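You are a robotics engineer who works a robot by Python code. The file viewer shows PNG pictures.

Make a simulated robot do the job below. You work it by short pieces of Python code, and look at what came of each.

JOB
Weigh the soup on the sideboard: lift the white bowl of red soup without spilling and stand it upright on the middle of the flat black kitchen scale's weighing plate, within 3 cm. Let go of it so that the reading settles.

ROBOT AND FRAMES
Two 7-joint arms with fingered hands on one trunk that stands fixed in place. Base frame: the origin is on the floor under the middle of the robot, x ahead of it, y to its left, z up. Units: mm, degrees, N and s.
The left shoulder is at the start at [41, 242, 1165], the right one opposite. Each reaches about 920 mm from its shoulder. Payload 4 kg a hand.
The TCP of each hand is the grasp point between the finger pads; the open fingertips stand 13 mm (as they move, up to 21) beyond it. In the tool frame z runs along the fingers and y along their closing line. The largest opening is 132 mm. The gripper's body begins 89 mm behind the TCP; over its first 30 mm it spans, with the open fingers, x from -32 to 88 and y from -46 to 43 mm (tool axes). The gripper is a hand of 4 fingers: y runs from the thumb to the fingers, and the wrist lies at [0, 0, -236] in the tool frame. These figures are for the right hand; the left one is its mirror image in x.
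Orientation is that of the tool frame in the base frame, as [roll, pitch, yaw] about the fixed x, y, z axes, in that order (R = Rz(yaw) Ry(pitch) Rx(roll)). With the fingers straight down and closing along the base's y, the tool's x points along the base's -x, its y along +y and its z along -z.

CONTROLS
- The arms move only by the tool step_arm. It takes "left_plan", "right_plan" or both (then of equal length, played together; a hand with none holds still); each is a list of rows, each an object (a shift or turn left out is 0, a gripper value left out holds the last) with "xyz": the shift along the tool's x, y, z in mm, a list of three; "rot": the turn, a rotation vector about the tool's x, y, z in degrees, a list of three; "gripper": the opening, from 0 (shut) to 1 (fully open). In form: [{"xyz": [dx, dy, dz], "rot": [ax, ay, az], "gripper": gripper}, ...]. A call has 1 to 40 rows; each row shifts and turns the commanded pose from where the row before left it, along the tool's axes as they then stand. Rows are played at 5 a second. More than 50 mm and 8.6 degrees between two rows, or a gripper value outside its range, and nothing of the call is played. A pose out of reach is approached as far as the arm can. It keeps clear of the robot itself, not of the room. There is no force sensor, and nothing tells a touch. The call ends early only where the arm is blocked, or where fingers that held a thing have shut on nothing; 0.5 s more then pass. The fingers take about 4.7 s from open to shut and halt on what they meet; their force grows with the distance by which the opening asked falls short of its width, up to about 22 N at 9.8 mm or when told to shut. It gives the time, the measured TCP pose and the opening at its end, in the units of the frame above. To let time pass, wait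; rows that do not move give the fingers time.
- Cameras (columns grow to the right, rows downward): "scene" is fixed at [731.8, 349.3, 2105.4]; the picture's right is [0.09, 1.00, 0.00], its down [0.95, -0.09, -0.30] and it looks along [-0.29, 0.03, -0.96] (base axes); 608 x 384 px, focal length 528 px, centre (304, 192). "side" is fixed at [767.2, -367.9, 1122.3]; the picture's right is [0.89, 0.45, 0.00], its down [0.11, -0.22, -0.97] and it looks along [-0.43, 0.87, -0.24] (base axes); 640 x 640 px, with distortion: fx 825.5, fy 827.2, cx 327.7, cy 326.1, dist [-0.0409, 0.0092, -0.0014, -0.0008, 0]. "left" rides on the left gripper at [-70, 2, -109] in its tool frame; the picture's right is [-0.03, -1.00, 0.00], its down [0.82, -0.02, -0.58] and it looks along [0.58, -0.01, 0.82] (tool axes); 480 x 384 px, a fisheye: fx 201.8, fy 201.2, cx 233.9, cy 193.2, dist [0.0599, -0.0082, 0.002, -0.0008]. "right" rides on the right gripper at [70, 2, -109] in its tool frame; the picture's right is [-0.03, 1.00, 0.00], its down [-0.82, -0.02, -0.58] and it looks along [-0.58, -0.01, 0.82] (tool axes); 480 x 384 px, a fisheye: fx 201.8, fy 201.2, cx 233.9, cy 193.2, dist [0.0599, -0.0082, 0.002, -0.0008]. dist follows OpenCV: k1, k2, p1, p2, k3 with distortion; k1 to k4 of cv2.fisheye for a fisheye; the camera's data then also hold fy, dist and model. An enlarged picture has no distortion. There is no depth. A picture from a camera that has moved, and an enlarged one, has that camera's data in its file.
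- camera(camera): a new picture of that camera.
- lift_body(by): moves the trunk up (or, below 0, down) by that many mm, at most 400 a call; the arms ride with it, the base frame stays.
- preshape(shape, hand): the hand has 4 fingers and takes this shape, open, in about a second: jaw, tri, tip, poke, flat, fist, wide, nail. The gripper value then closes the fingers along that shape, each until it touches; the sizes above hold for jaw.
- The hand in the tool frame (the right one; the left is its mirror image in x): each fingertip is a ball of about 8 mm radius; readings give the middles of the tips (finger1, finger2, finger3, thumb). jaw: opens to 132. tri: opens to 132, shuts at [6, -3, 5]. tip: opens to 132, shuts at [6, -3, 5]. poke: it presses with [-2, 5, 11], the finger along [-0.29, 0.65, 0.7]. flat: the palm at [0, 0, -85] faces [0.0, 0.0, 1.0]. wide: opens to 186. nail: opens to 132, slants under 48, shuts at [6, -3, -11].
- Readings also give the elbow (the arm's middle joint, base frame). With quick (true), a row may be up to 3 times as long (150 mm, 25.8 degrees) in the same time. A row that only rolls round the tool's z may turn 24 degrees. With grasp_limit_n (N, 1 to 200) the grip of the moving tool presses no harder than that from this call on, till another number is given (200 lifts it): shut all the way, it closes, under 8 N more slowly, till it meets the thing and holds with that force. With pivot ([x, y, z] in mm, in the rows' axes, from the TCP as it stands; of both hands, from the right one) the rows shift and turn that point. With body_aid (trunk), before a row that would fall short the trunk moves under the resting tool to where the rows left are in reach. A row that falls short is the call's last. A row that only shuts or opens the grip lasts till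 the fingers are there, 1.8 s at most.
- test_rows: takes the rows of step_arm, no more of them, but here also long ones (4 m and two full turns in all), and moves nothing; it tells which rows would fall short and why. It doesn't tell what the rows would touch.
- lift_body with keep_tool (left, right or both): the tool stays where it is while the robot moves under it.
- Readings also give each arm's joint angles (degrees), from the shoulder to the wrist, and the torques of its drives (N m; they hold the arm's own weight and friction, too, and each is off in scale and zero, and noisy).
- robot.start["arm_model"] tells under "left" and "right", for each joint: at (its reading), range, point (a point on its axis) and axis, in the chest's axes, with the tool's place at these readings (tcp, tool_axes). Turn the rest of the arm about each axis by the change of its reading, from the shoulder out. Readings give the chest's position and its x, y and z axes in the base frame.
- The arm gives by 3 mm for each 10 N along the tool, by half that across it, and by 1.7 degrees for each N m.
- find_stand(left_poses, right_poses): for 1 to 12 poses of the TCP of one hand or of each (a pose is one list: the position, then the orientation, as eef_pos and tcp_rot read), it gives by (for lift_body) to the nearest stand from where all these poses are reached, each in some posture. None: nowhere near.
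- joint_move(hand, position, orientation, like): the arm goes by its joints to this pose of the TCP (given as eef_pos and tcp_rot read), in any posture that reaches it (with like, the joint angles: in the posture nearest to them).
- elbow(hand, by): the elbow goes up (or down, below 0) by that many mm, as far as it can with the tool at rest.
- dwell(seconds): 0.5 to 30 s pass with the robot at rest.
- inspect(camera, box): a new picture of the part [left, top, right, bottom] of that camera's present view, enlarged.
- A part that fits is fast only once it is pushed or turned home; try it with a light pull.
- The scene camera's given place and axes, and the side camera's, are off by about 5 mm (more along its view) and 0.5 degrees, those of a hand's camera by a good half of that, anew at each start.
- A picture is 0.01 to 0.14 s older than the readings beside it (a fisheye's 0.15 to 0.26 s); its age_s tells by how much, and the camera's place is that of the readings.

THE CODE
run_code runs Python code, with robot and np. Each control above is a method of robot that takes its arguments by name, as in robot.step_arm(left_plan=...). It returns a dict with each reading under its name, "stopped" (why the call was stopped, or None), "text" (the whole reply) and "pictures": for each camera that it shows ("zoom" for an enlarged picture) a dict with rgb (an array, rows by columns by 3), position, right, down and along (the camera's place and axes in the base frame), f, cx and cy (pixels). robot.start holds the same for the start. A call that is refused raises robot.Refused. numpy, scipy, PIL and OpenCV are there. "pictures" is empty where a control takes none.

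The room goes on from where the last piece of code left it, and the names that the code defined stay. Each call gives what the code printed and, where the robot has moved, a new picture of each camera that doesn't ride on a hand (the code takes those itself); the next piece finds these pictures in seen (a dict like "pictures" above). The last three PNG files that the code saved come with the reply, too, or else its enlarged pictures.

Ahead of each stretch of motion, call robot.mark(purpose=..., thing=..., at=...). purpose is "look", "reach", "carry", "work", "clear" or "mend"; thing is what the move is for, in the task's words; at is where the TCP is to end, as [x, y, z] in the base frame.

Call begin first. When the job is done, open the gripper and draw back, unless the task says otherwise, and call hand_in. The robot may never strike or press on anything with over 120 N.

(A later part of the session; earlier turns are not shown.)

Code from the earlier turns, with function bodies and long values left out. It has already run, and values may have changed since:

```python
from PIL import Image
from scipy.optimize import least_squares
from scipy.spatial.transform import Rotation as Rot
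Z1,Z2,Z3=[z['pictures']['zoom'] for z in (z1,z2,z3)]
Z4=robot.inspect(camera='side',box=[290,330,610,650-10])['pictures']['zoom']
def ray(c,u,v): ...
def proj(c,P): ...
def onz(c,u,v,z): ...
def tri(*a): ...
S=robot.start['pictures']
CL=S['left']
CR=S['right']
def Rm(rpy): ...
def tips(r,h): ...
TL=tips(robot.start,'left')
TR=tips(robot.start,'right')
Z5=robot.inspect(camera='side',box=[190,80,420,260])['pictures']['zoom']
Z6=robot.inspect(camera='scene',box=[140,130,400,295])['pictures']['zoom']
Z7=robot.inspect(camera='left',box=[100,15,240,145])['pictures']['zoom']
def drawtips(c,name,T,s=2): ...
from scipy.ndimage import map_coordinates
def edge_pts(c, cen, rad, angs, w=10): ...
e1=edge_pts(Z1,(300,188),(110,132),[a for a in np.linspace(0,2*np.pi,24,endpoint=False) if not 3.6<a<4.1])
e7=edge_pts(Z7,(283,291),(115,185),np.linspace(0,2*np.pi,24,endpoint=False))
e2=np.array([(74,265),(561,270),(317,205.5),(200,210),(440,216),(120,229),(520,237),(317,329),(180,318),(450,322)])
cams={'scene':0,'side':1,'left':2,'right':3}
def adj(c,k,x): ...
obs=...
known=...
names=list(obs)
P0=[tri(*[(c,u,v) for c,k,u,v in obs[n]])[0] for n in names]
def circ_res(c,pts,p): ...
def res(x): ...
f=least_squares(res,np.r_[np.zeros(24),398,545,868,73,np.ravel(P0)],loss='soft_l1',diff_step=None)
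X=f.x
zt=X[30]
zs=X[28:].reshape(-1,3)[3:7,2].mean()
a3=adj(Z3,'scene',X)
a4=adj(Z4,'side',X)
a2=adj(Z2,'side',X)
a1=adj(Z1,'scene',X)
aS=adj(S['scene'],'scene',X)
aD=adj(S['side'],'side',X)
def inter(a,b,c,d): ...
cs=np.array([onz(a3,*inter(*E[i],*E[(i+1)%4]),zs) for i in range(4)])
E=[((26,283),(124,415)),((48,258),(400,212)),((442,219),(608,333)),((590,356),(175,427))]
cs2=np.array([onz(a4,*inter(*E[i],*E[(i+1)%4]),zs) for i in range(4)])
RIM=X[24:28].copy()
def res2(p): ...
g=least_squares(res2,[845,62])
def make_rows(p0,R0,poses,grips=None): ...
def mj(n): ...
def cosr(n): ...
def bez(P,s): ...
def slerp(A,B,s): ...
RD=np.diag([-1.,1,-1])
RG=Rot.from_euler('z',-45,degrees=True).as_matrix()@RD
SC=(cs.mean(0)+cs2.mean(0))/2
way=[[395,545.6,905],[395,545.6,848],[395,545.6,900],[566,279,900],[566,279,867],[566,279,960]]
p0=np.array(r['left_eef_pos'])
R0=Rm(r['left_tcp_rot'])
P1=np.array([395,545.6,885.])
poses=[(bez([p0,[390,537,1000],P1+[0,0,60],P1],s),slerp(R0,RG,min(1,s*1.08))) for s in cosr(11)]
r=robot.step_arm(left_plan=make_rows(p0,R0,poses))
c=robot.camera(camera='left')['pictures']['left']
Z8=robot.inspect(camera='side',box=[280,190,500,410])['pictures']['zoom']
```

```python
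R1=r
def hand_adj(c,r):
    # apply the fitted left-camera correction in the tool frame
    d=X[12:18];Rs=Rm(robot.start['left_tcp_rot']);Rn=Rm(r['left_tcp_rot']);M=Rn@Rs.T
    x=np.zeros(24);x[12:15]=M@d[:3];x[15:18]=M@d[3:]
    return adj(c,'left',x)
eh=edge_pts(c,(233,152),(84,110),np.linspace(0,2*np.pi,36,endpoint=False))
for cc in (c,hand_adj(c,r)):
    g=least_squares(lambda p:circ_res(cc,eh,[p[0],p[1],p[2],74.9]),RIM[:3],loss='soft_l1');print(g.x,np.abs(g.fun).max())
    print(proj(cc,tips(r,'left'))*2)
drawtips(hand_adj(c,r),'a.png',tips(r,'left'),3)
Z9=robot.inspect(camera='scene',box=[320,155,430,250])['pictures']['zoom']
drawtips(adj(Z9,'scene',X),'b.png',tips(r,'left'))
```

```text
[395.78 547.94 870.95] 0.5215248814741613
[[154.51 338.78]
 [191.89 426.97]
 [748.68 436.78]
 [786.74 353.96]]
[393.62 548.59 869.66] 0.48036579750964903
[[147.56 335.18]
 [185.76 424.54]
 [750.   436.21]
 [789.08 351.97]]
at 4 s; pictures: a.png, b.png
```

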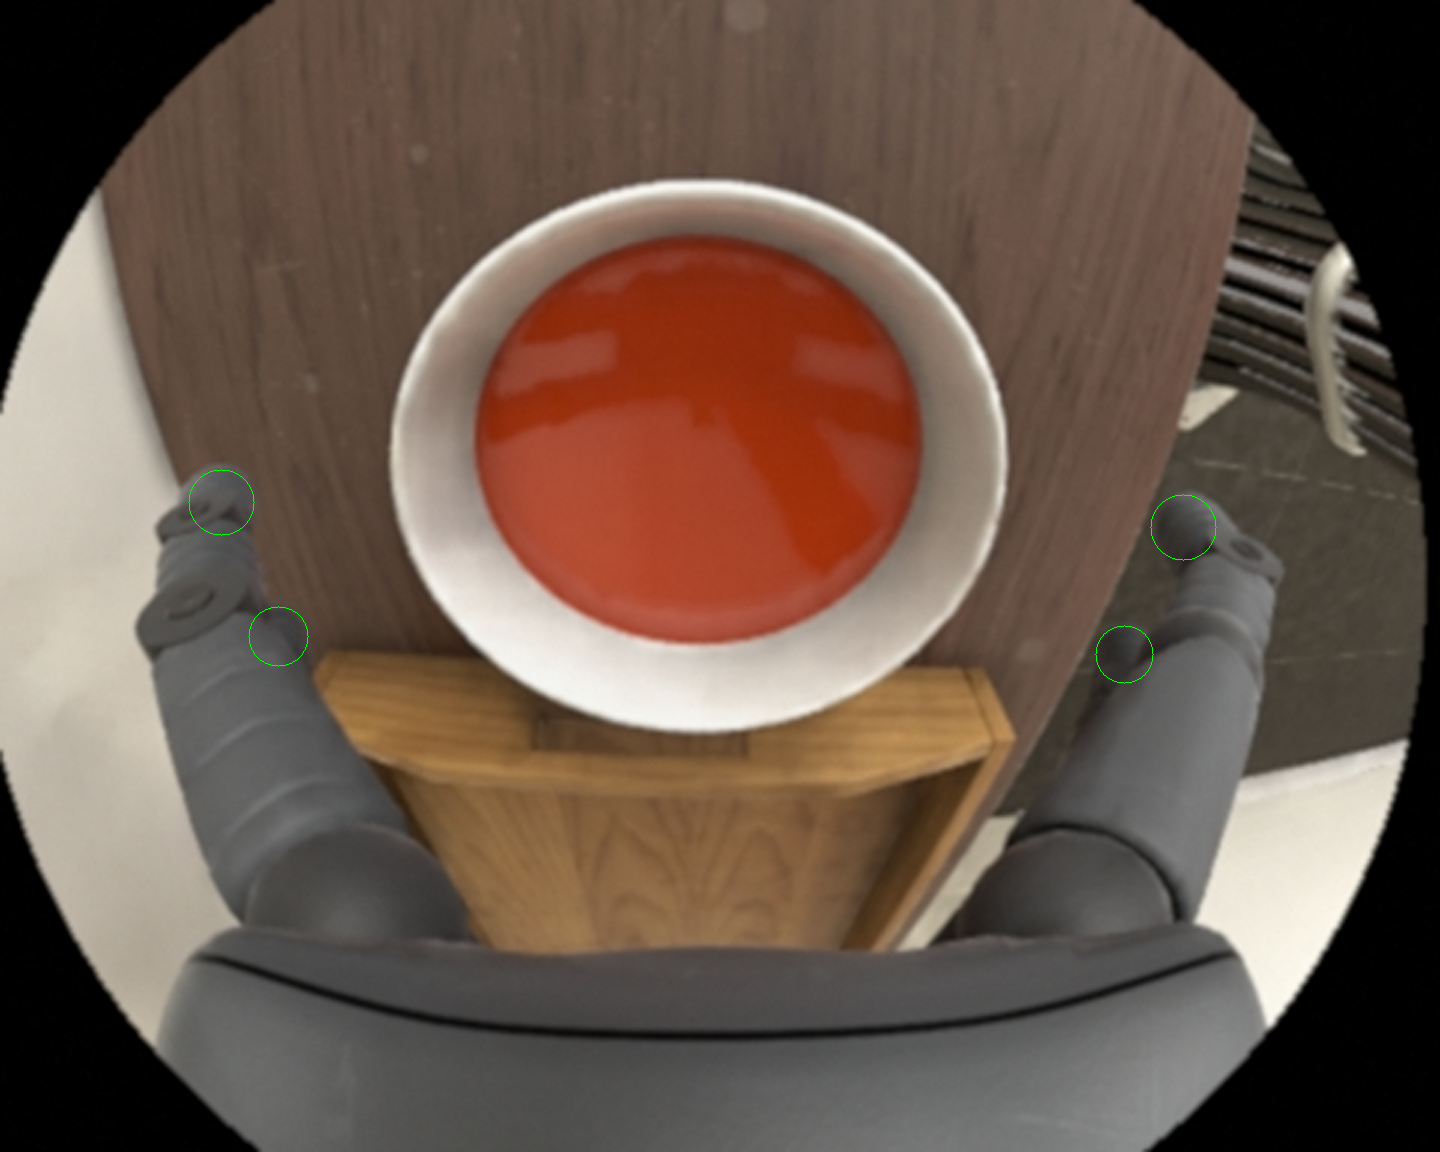

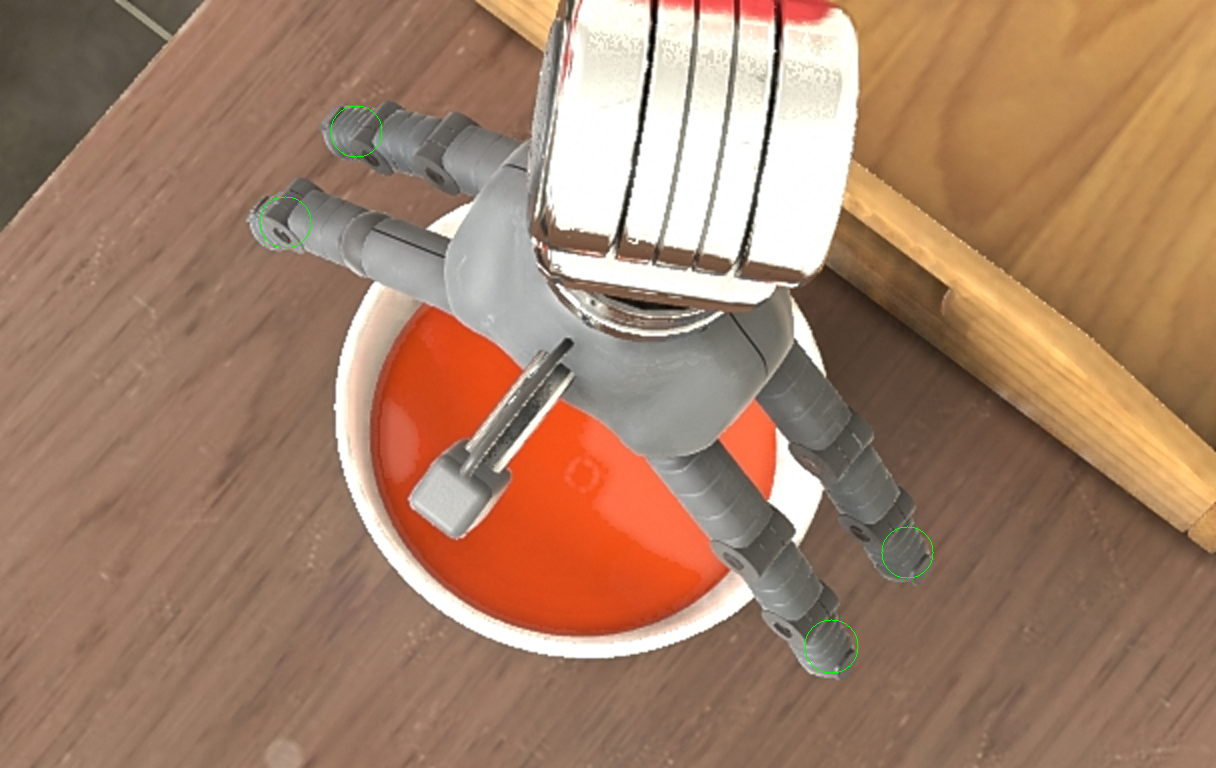

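```python
def brief(r):
    for k in ('t','stopped','left_eef_pos','left_tcp_rot','left_gripper_width','left_fingertips','left_joint angles','left_joint torques','left_elbow'):print(k,r[k])
def line(r,P,n,grip=None,g0=None):
    p0=np.array(r['left_eef_pos']);ss=cosr(n)
    return make_rows(p0,RG,[(p0+(np.array(P)-p0)*s,RG) for s in ss],None if grip is None else [g0+(grip-g0)*s for s in np.arange(1,n+1)/n])
r=robot.step_arm(left_plan=line(r,[394.5,547.3,862],5,162/186,1.0));brief(r)
def looks(r,box=[290,230,490,410]):
    global c,Z8
    c=robot.camera(camera='left')['pictures']['left']
    Image.fromarray(c['rgb']).resize((960,768),Image.LANCZOS).save('a.png')
    Z8=robot.inspect(camera='side',box=box)['pictures']['zoom']
    drawtips(adj(Z8,'side',X),'b.png',tips(r,'left'))
looks(r)
```

```text
t 5.6
stopped None
left_eef_pos [394.5, 547.6, 861.6]
left_tcp_rot [180.0, 0.0, 135.1]
left_gripper_width 165.8
left_fingertips [[-17.7, 86.7, -3.1], [18.2, 87.2, -2.8], [17.9, -87.4, -3.7], [-17.7, -88.3, -4.2]]
left_joint angles [19.7, 88.5, -24.5, 103.1, -93.5, 81.2, -121.1]
left_joint torques [8.85, 17.42, 7.99, -0.47, 0.11, 0.06, 0.27]
left_elbow [71.9, 594.6, 1152.4]
at 6 s; pictures: scene, side, a.png, b.png
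```

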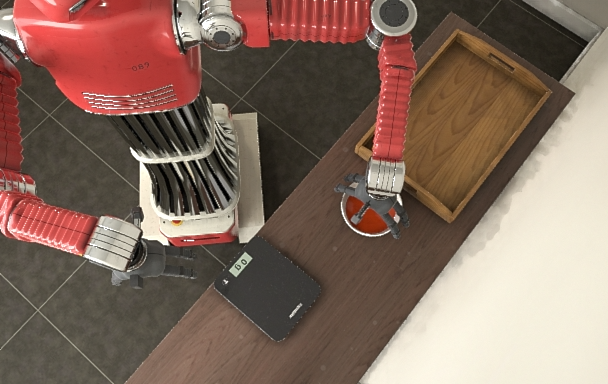

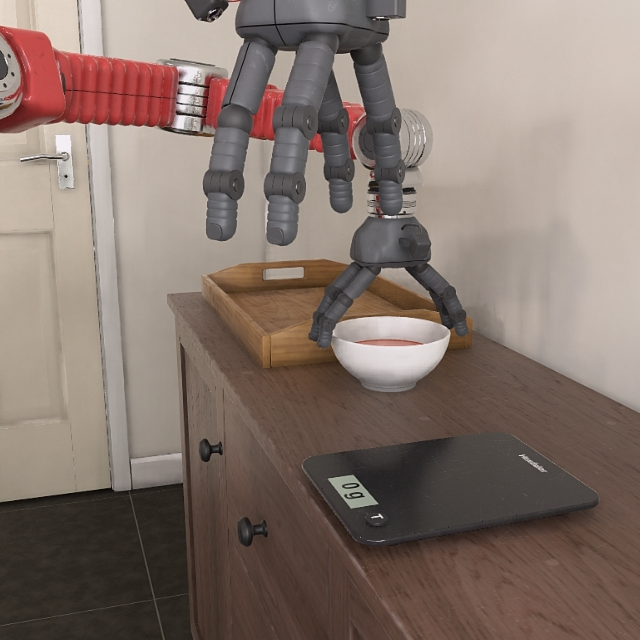

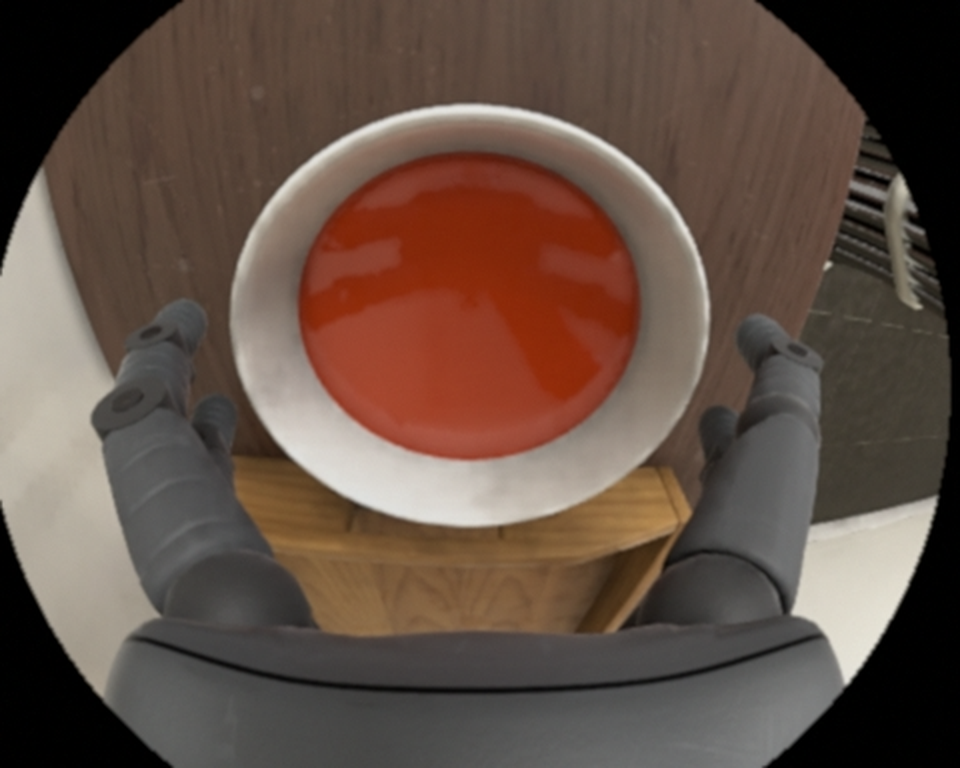

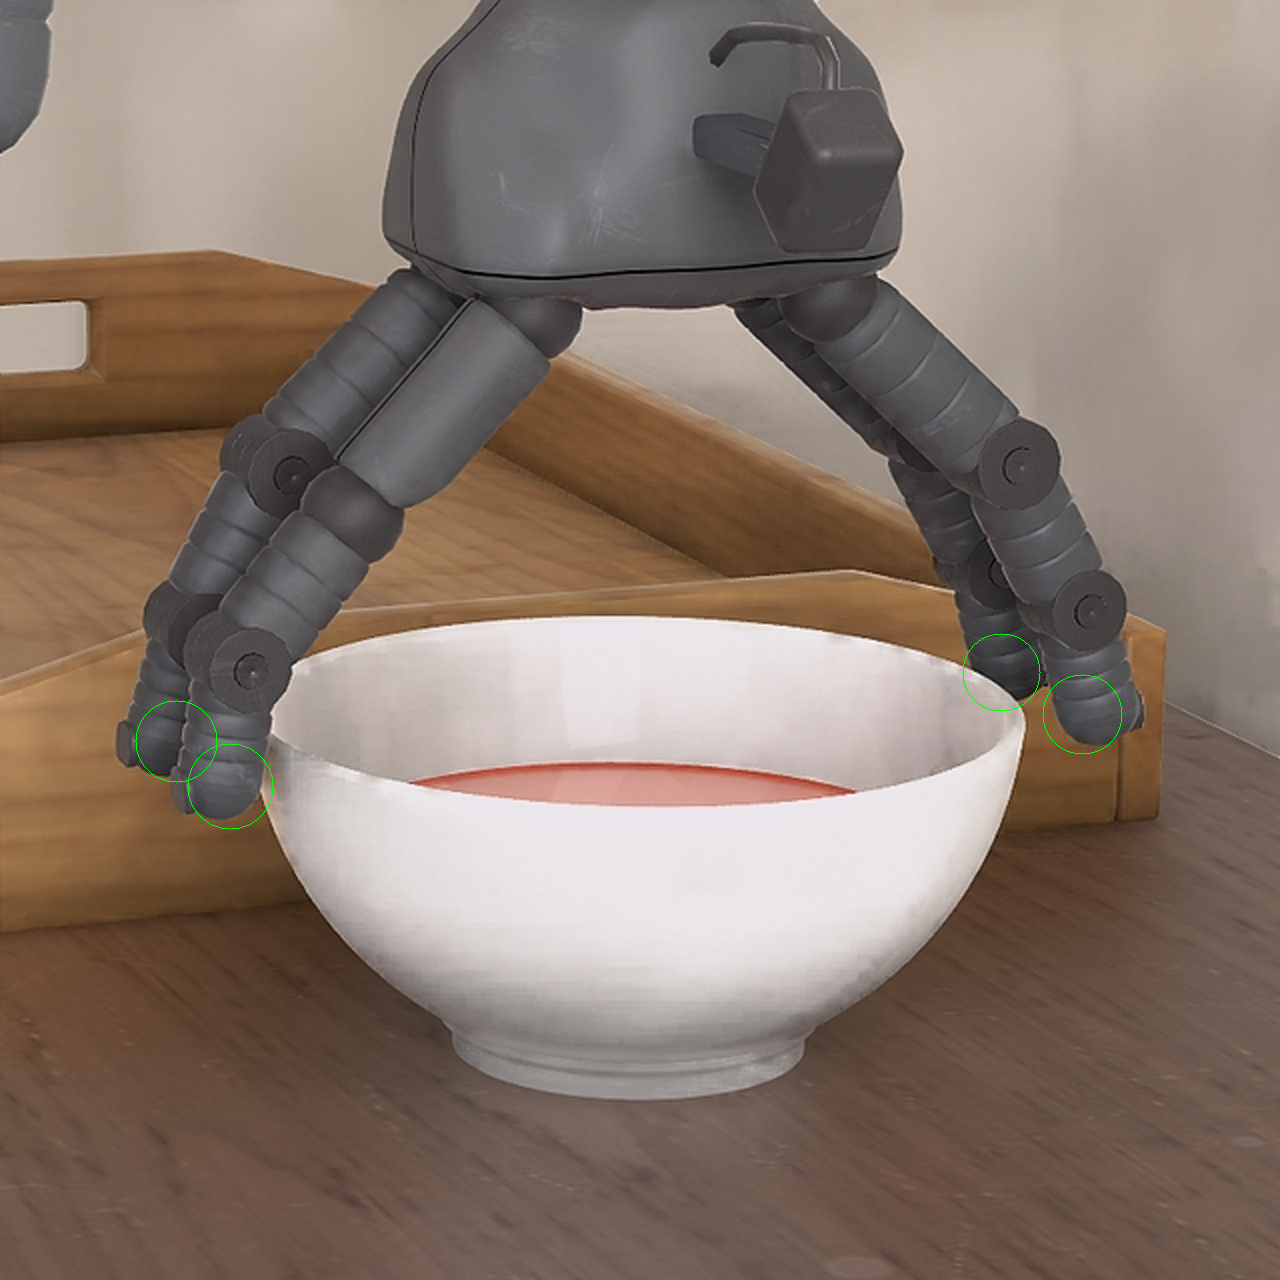

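```python
rows=[{'xyz':[0,0,2.5],'gripper':158/186},{'xyz':[0,0,2.5],'gripper':154/186}]+[{'gripper':w/186} for w in (150,146,142,138,132,122)]+[{},{}]
r=robot.step_arm(left_plan=rows);brief(r)
looks(r)
```

```text
t 8.1
stopped None
left_eef_pos [395.0, 547.8, 856.8]
left_tcp_rot [179.9, 0.1, 135.1]
left_gripper_width 135.1
left_fingertips [[-18.0, 76.6, 1.6], [18.0, 79.1, 0.5], [17.6, -78.9, 1.4], [-19.2, -77.6, 1.1]]
left_joint angles [19.5, 88.1, -24.6, 102.9, -94.0, 80.9, -121.2]
left_joint torques [7.88, 16.02, 6.85, 0.06, 0.52, 0.1, 0.23]
left_elbow [73.8, 593.9, 1147.1]
at 8 s; pictures: scene, side, a.png, b.png
```

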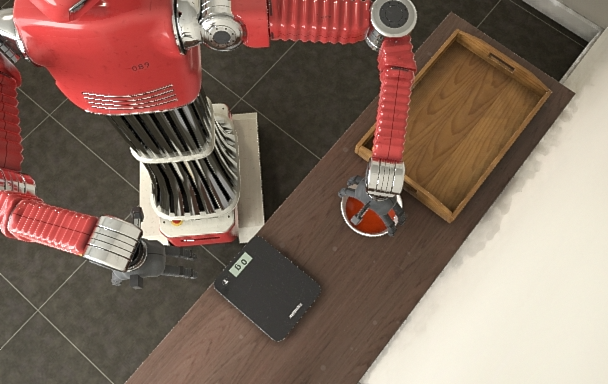

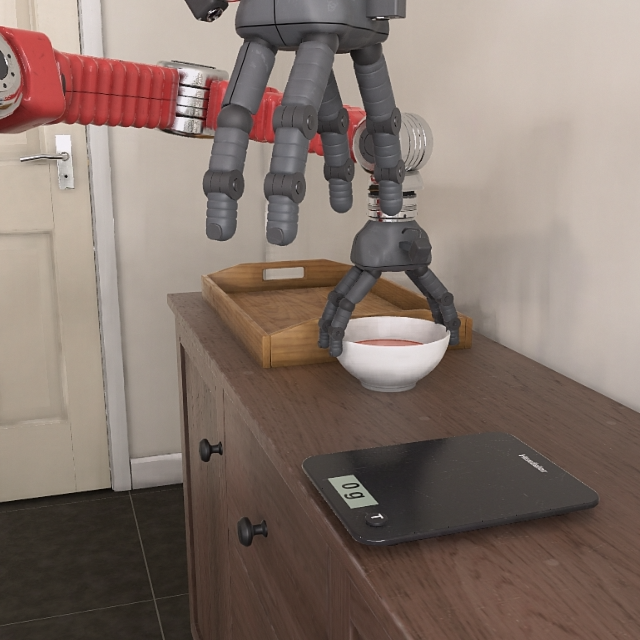

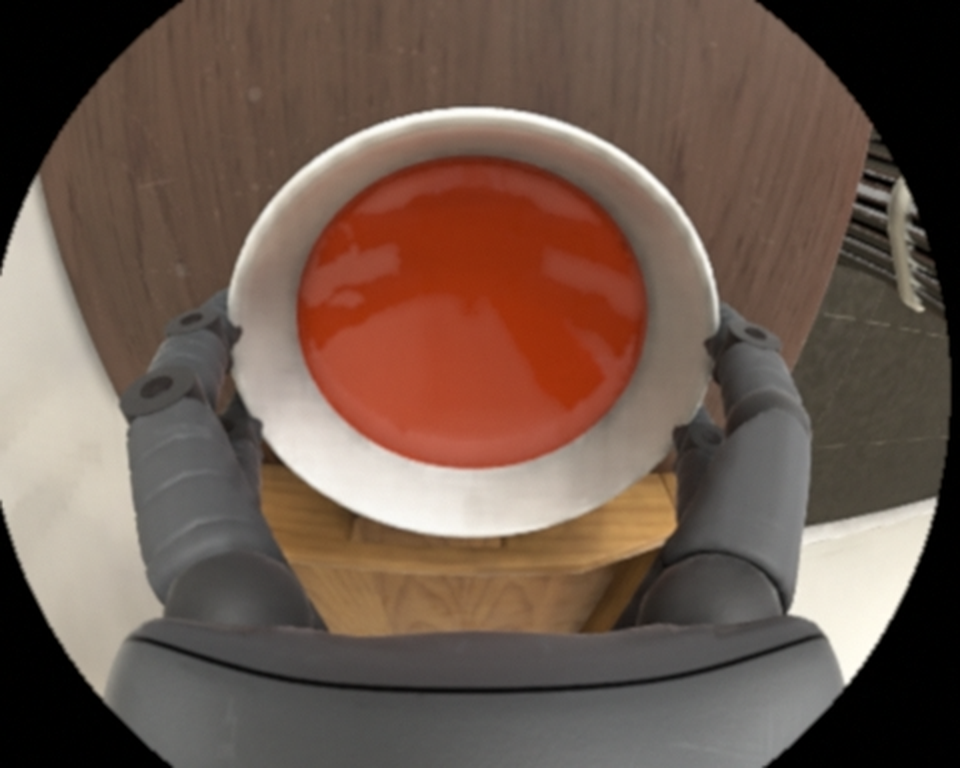

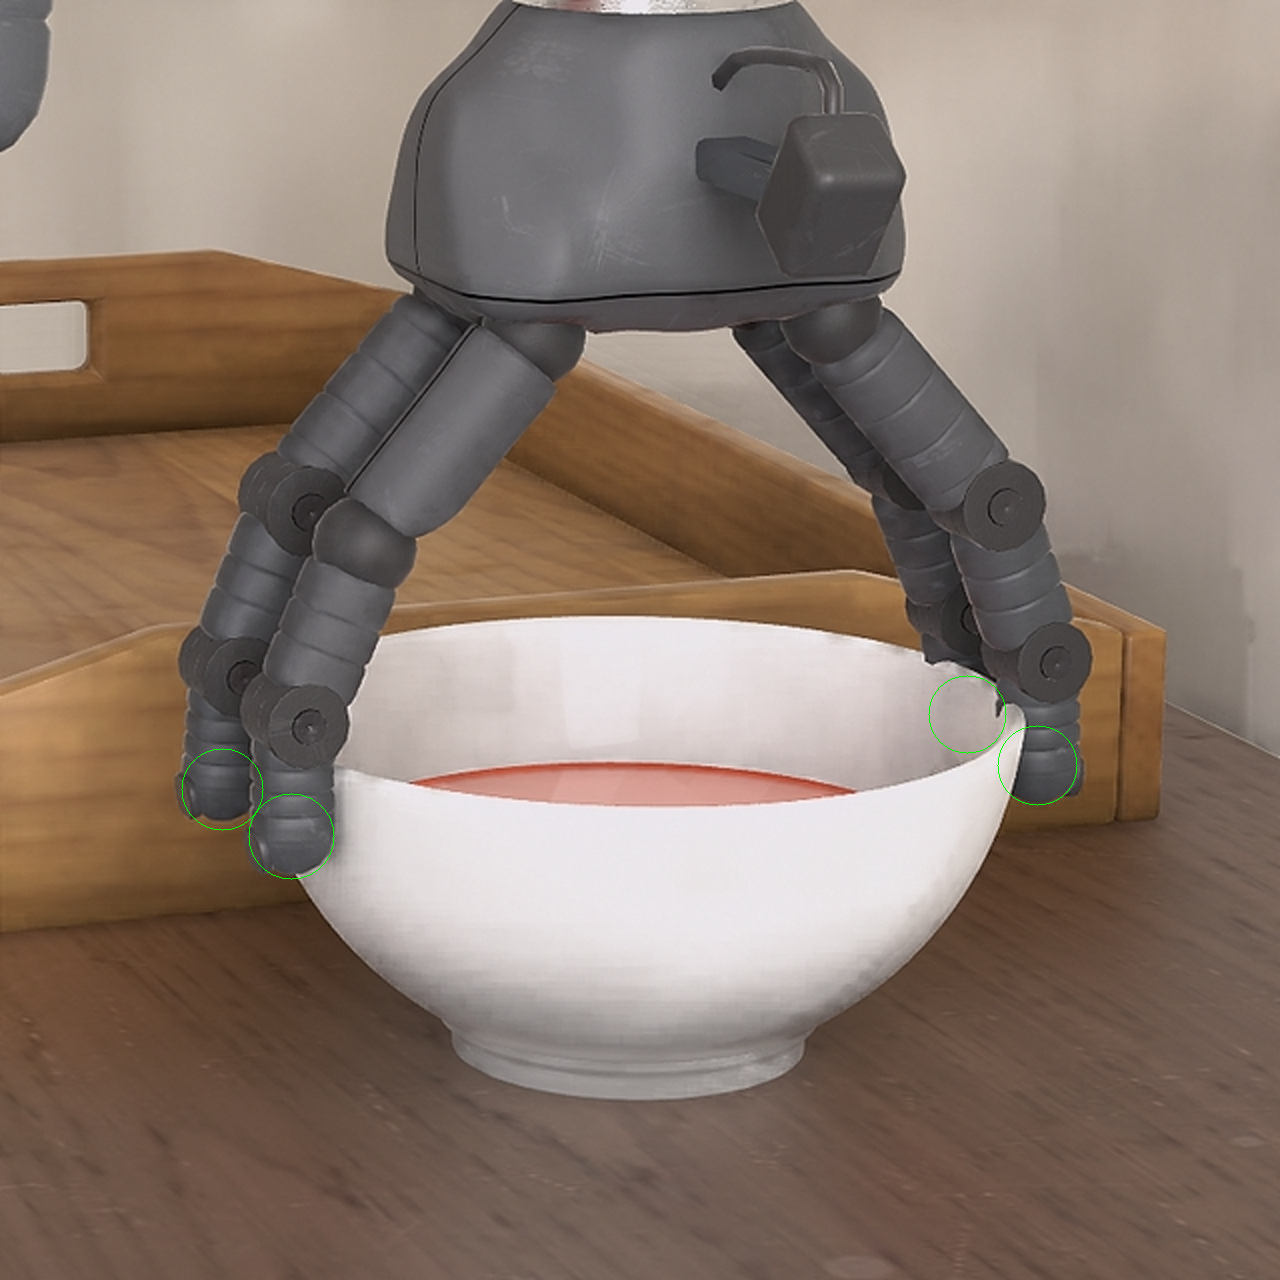

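```python
RGR=r;cG=c
robot.mark(purpose='carry',thing='white bowl of red soup',at=[565,278,876])
r=robot.step_arm(left_plan=[{'xyz':[0,0,-d]} for d in (1.5,3.5,5,5,3.5,1.5)]);brief(r)
looks(r)
```

```text
t 9.6
stopped None
left_eef_pos [395.0, 547.9, 875.8]
left_tcp_rot [180.0, 0.1, 135.1]
left_gripper_width 135.1
left_fingertips [[-18.0, 76.6, 1.6], [18.2, 78.1, 1.0], [17.6, -78.9, 1.4], [-19.2, -77.6, 1.1]]
left_joint angles [20.6, 89.3, -23.5, 103.5, -92.4, 82.8, -121.1]
left_joint torques [10.91, 18.71, 9.84, -0.76, 0.19, 0.08, 0.2]
left_elbow [74.4, 597.7, 1157.1]
at 10 s; pictures: scene, side, a.png, b.png
```

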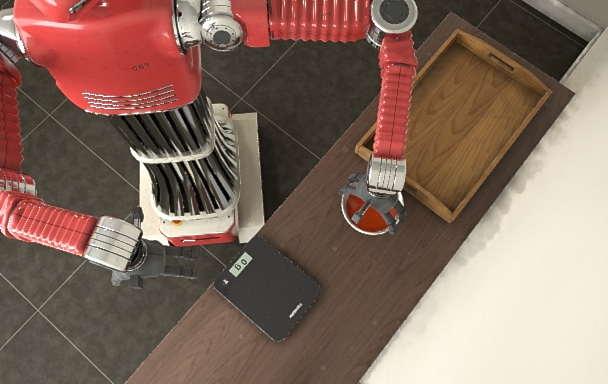

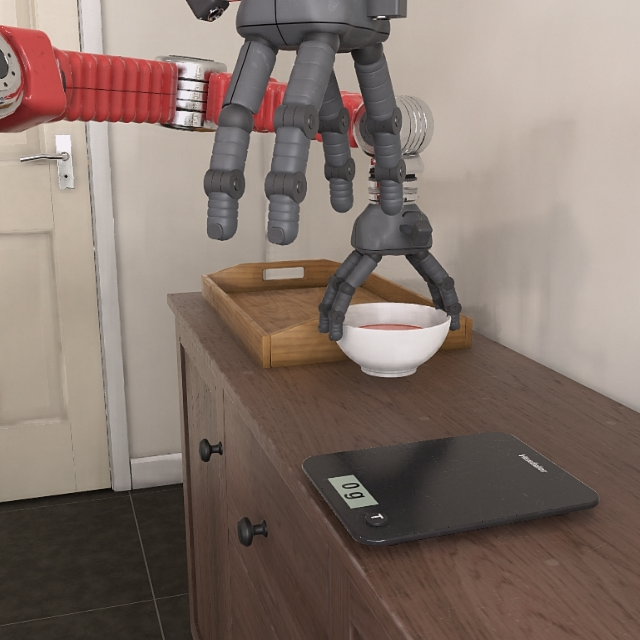

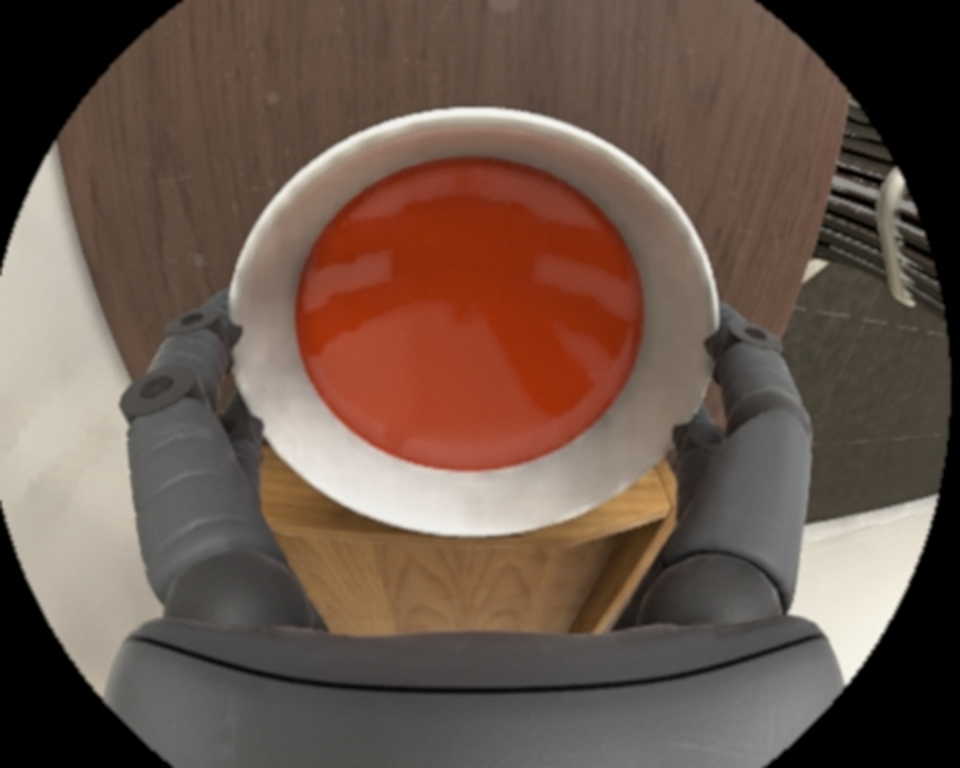

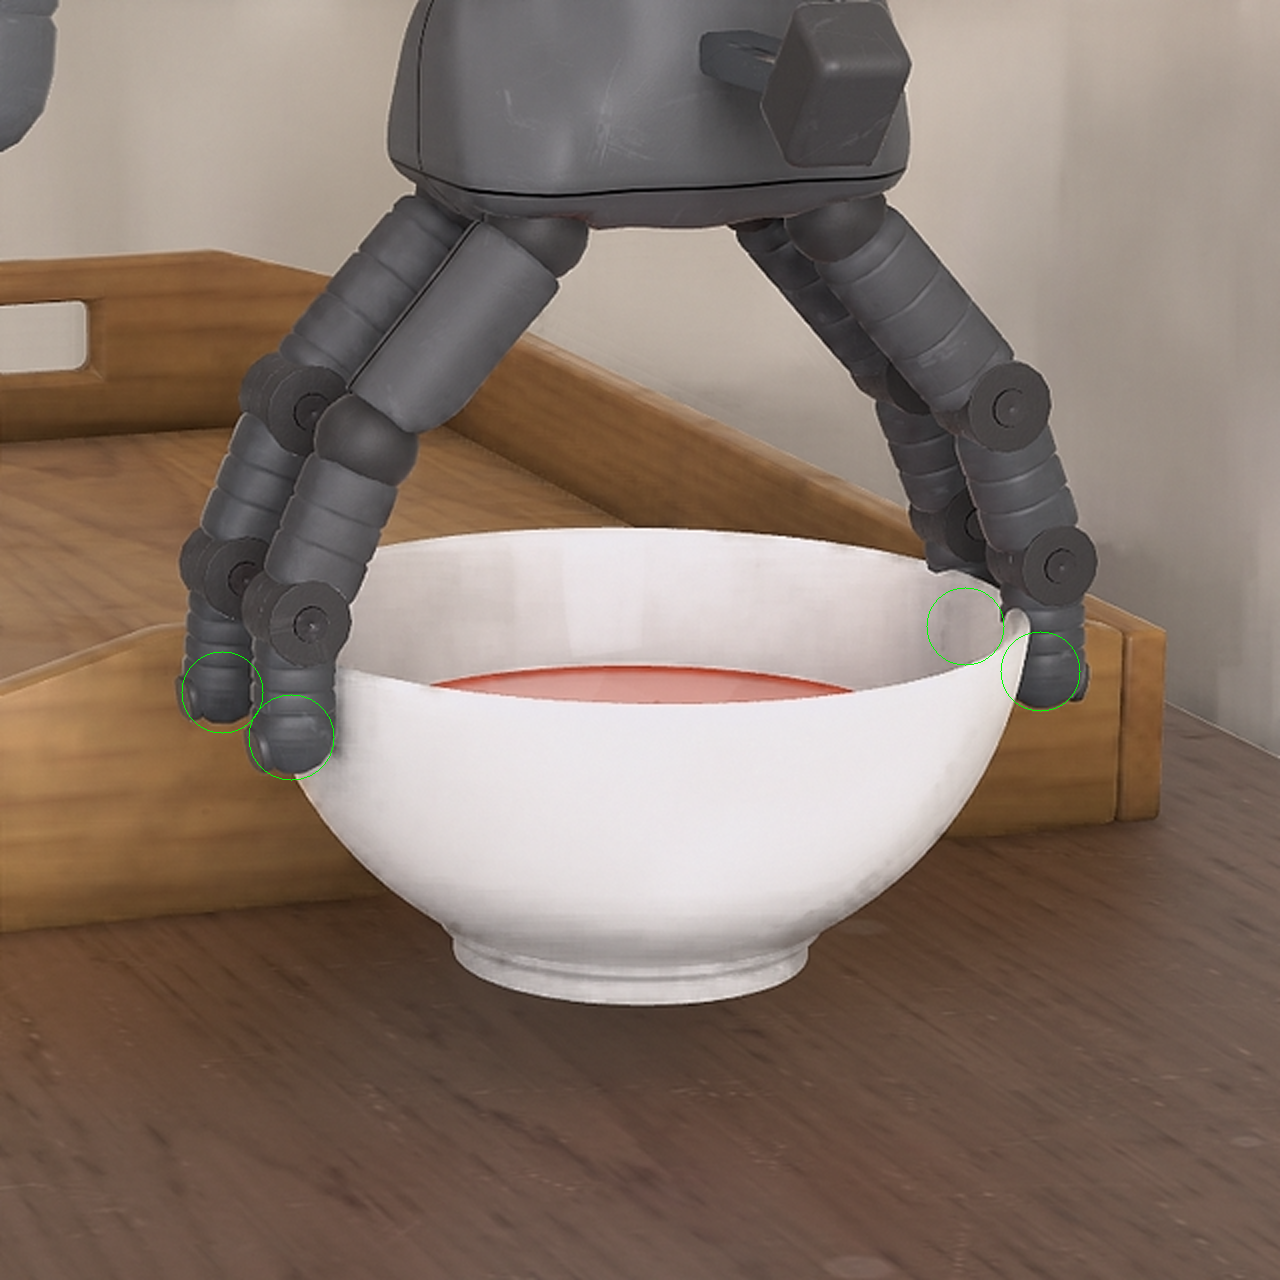

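```python
p0=np.array(r['left_eef_pos']);P1=np.array([565,278,886.])
ctrl=[p0,p0+[12,-20,40],P1+[-12,20,36],P1]
# even out by arc length, then ease in and out
u=np.linspace(0,1,400);B=np.array([bez(ctrl,s) for s in u]);L=np.r_[0,np.cumsum(np.linalg.norm(np.diff(B,axis=0),axis=1))]
pts=[bez(ctrl,np.interp(s*L[-1],L,u)) for s in (mj(24)+cosr(24))/2]
rows=make_rows(p0,RG,[(p,RG) for p in pts])
t=robot.test_rows(left_plan=rows)['text'];print(t)
if t.startswith('every row'):
    r=robot.step_arm(left_plan=rows);brief(r)
    looks(r,[290,280,610,570])
```

```text
every row is in reach
left fingertips at the last pose, as now bent (base frame): [[631.0, 319.0, 885.0], [607.0, 346.0, 886.0], [496.0, 235.0, 886.0], [524.0, 210.0, 886.0]]
t 14.9
stopped None
left_eef_pos [564.6, 277.7, 885.7]
left_tcp_rot [180.0, 0.1, 135.1]
left_gripper_width 135.2
left_fingertips [[-18.0, 76.6, 1.6], [18.2, 78.1, 1.0], [17.6, -78.9, 1.4], [-18.2, -77.3, 1.1]]
left_joint angles [69.8, 42.7, -59.4, 89.8, -108.4, 102.5, -94.9]
left_joint torques [22.96, 4.43, 9.12, 2.09, 0.11, 0.03, 0.21]
left_elbow [295.8, 465.9, 1062.0]
at 15 s; pictures: scene, side, a.png, b.png
```

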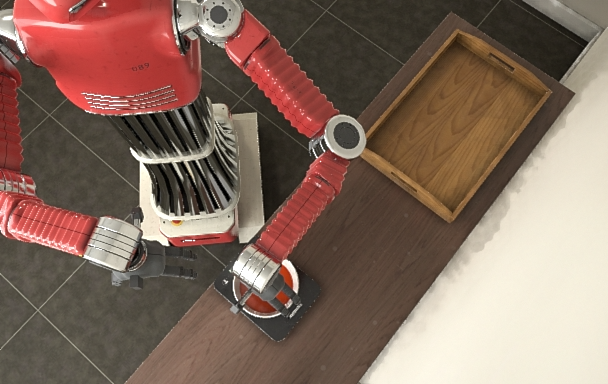

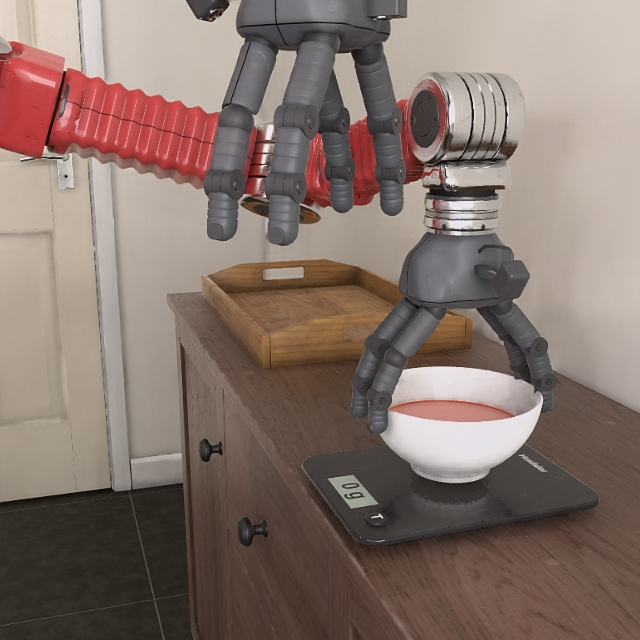

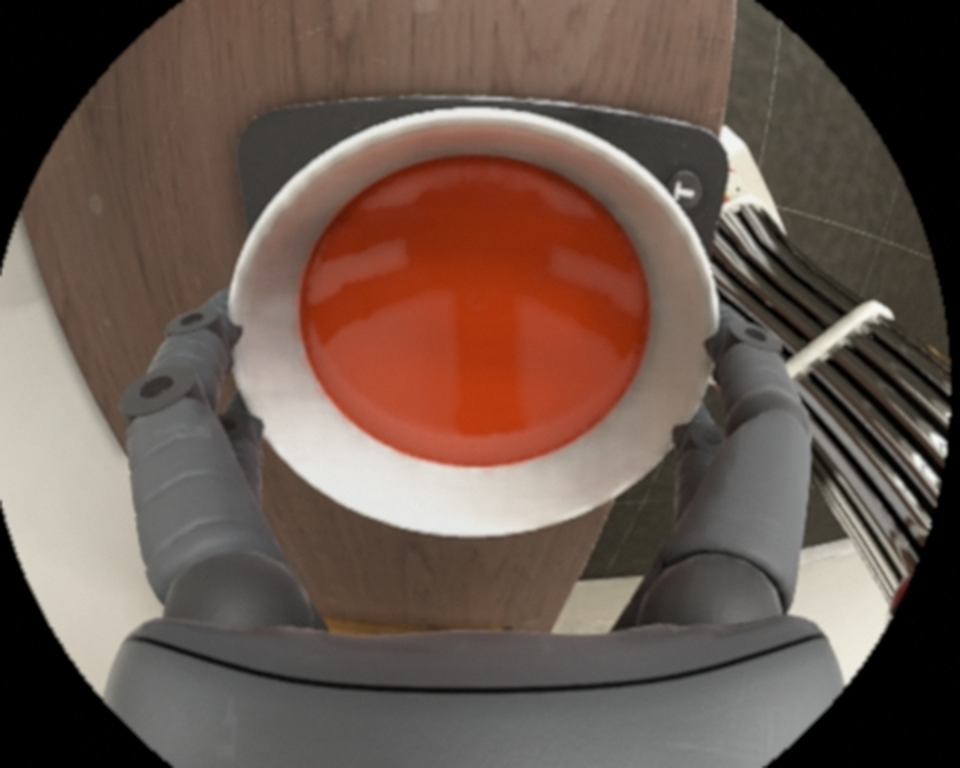

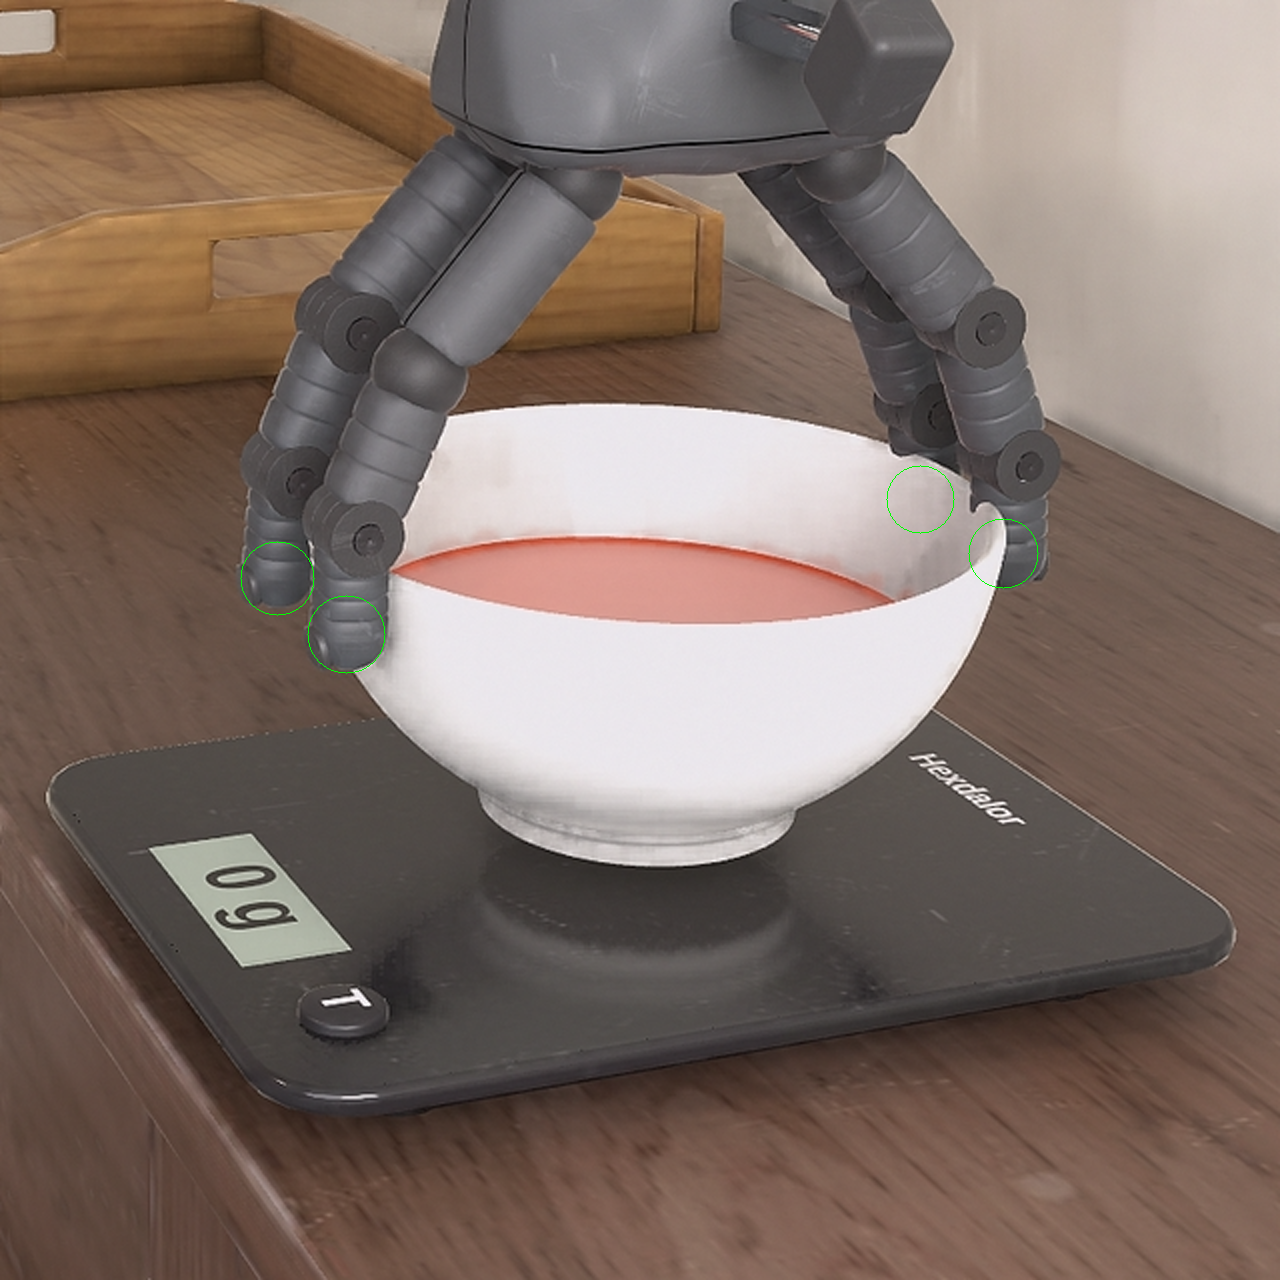

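```python
r=robot.step_arm(left_plan=[{'xyz':[0,0,d]} for d in (1.5,2.8,2.8,2,1.2,0.7)]);brief(r)
looks(r,[290,280,610,570])
```

```text
t 16.6
stopped None
left_eef_pos [566.9, 278.3, 875.4]
left_tcp_rot [180.0, 0.1, 135.1]
left_gripper_width 135.2
left_fingertips [[-18.0, 76.6, 1.6], [18.2, 78.1, 1.0], [17.8, -78.2, 2.0], [-18.2, -77.3, 1.1]]
left_joint angles [69.1, 42.6, -59.8, 89.4, -109.1, 101.4, -95.1]
left_joint torques [22.14, 3.78, 8.89, 2.1, 0.07, 0.08, 0.25]
left_elbow [299.8, 462.9, 1057.4]
at 17 s; pictures: scene, side, a.png, b.png
```

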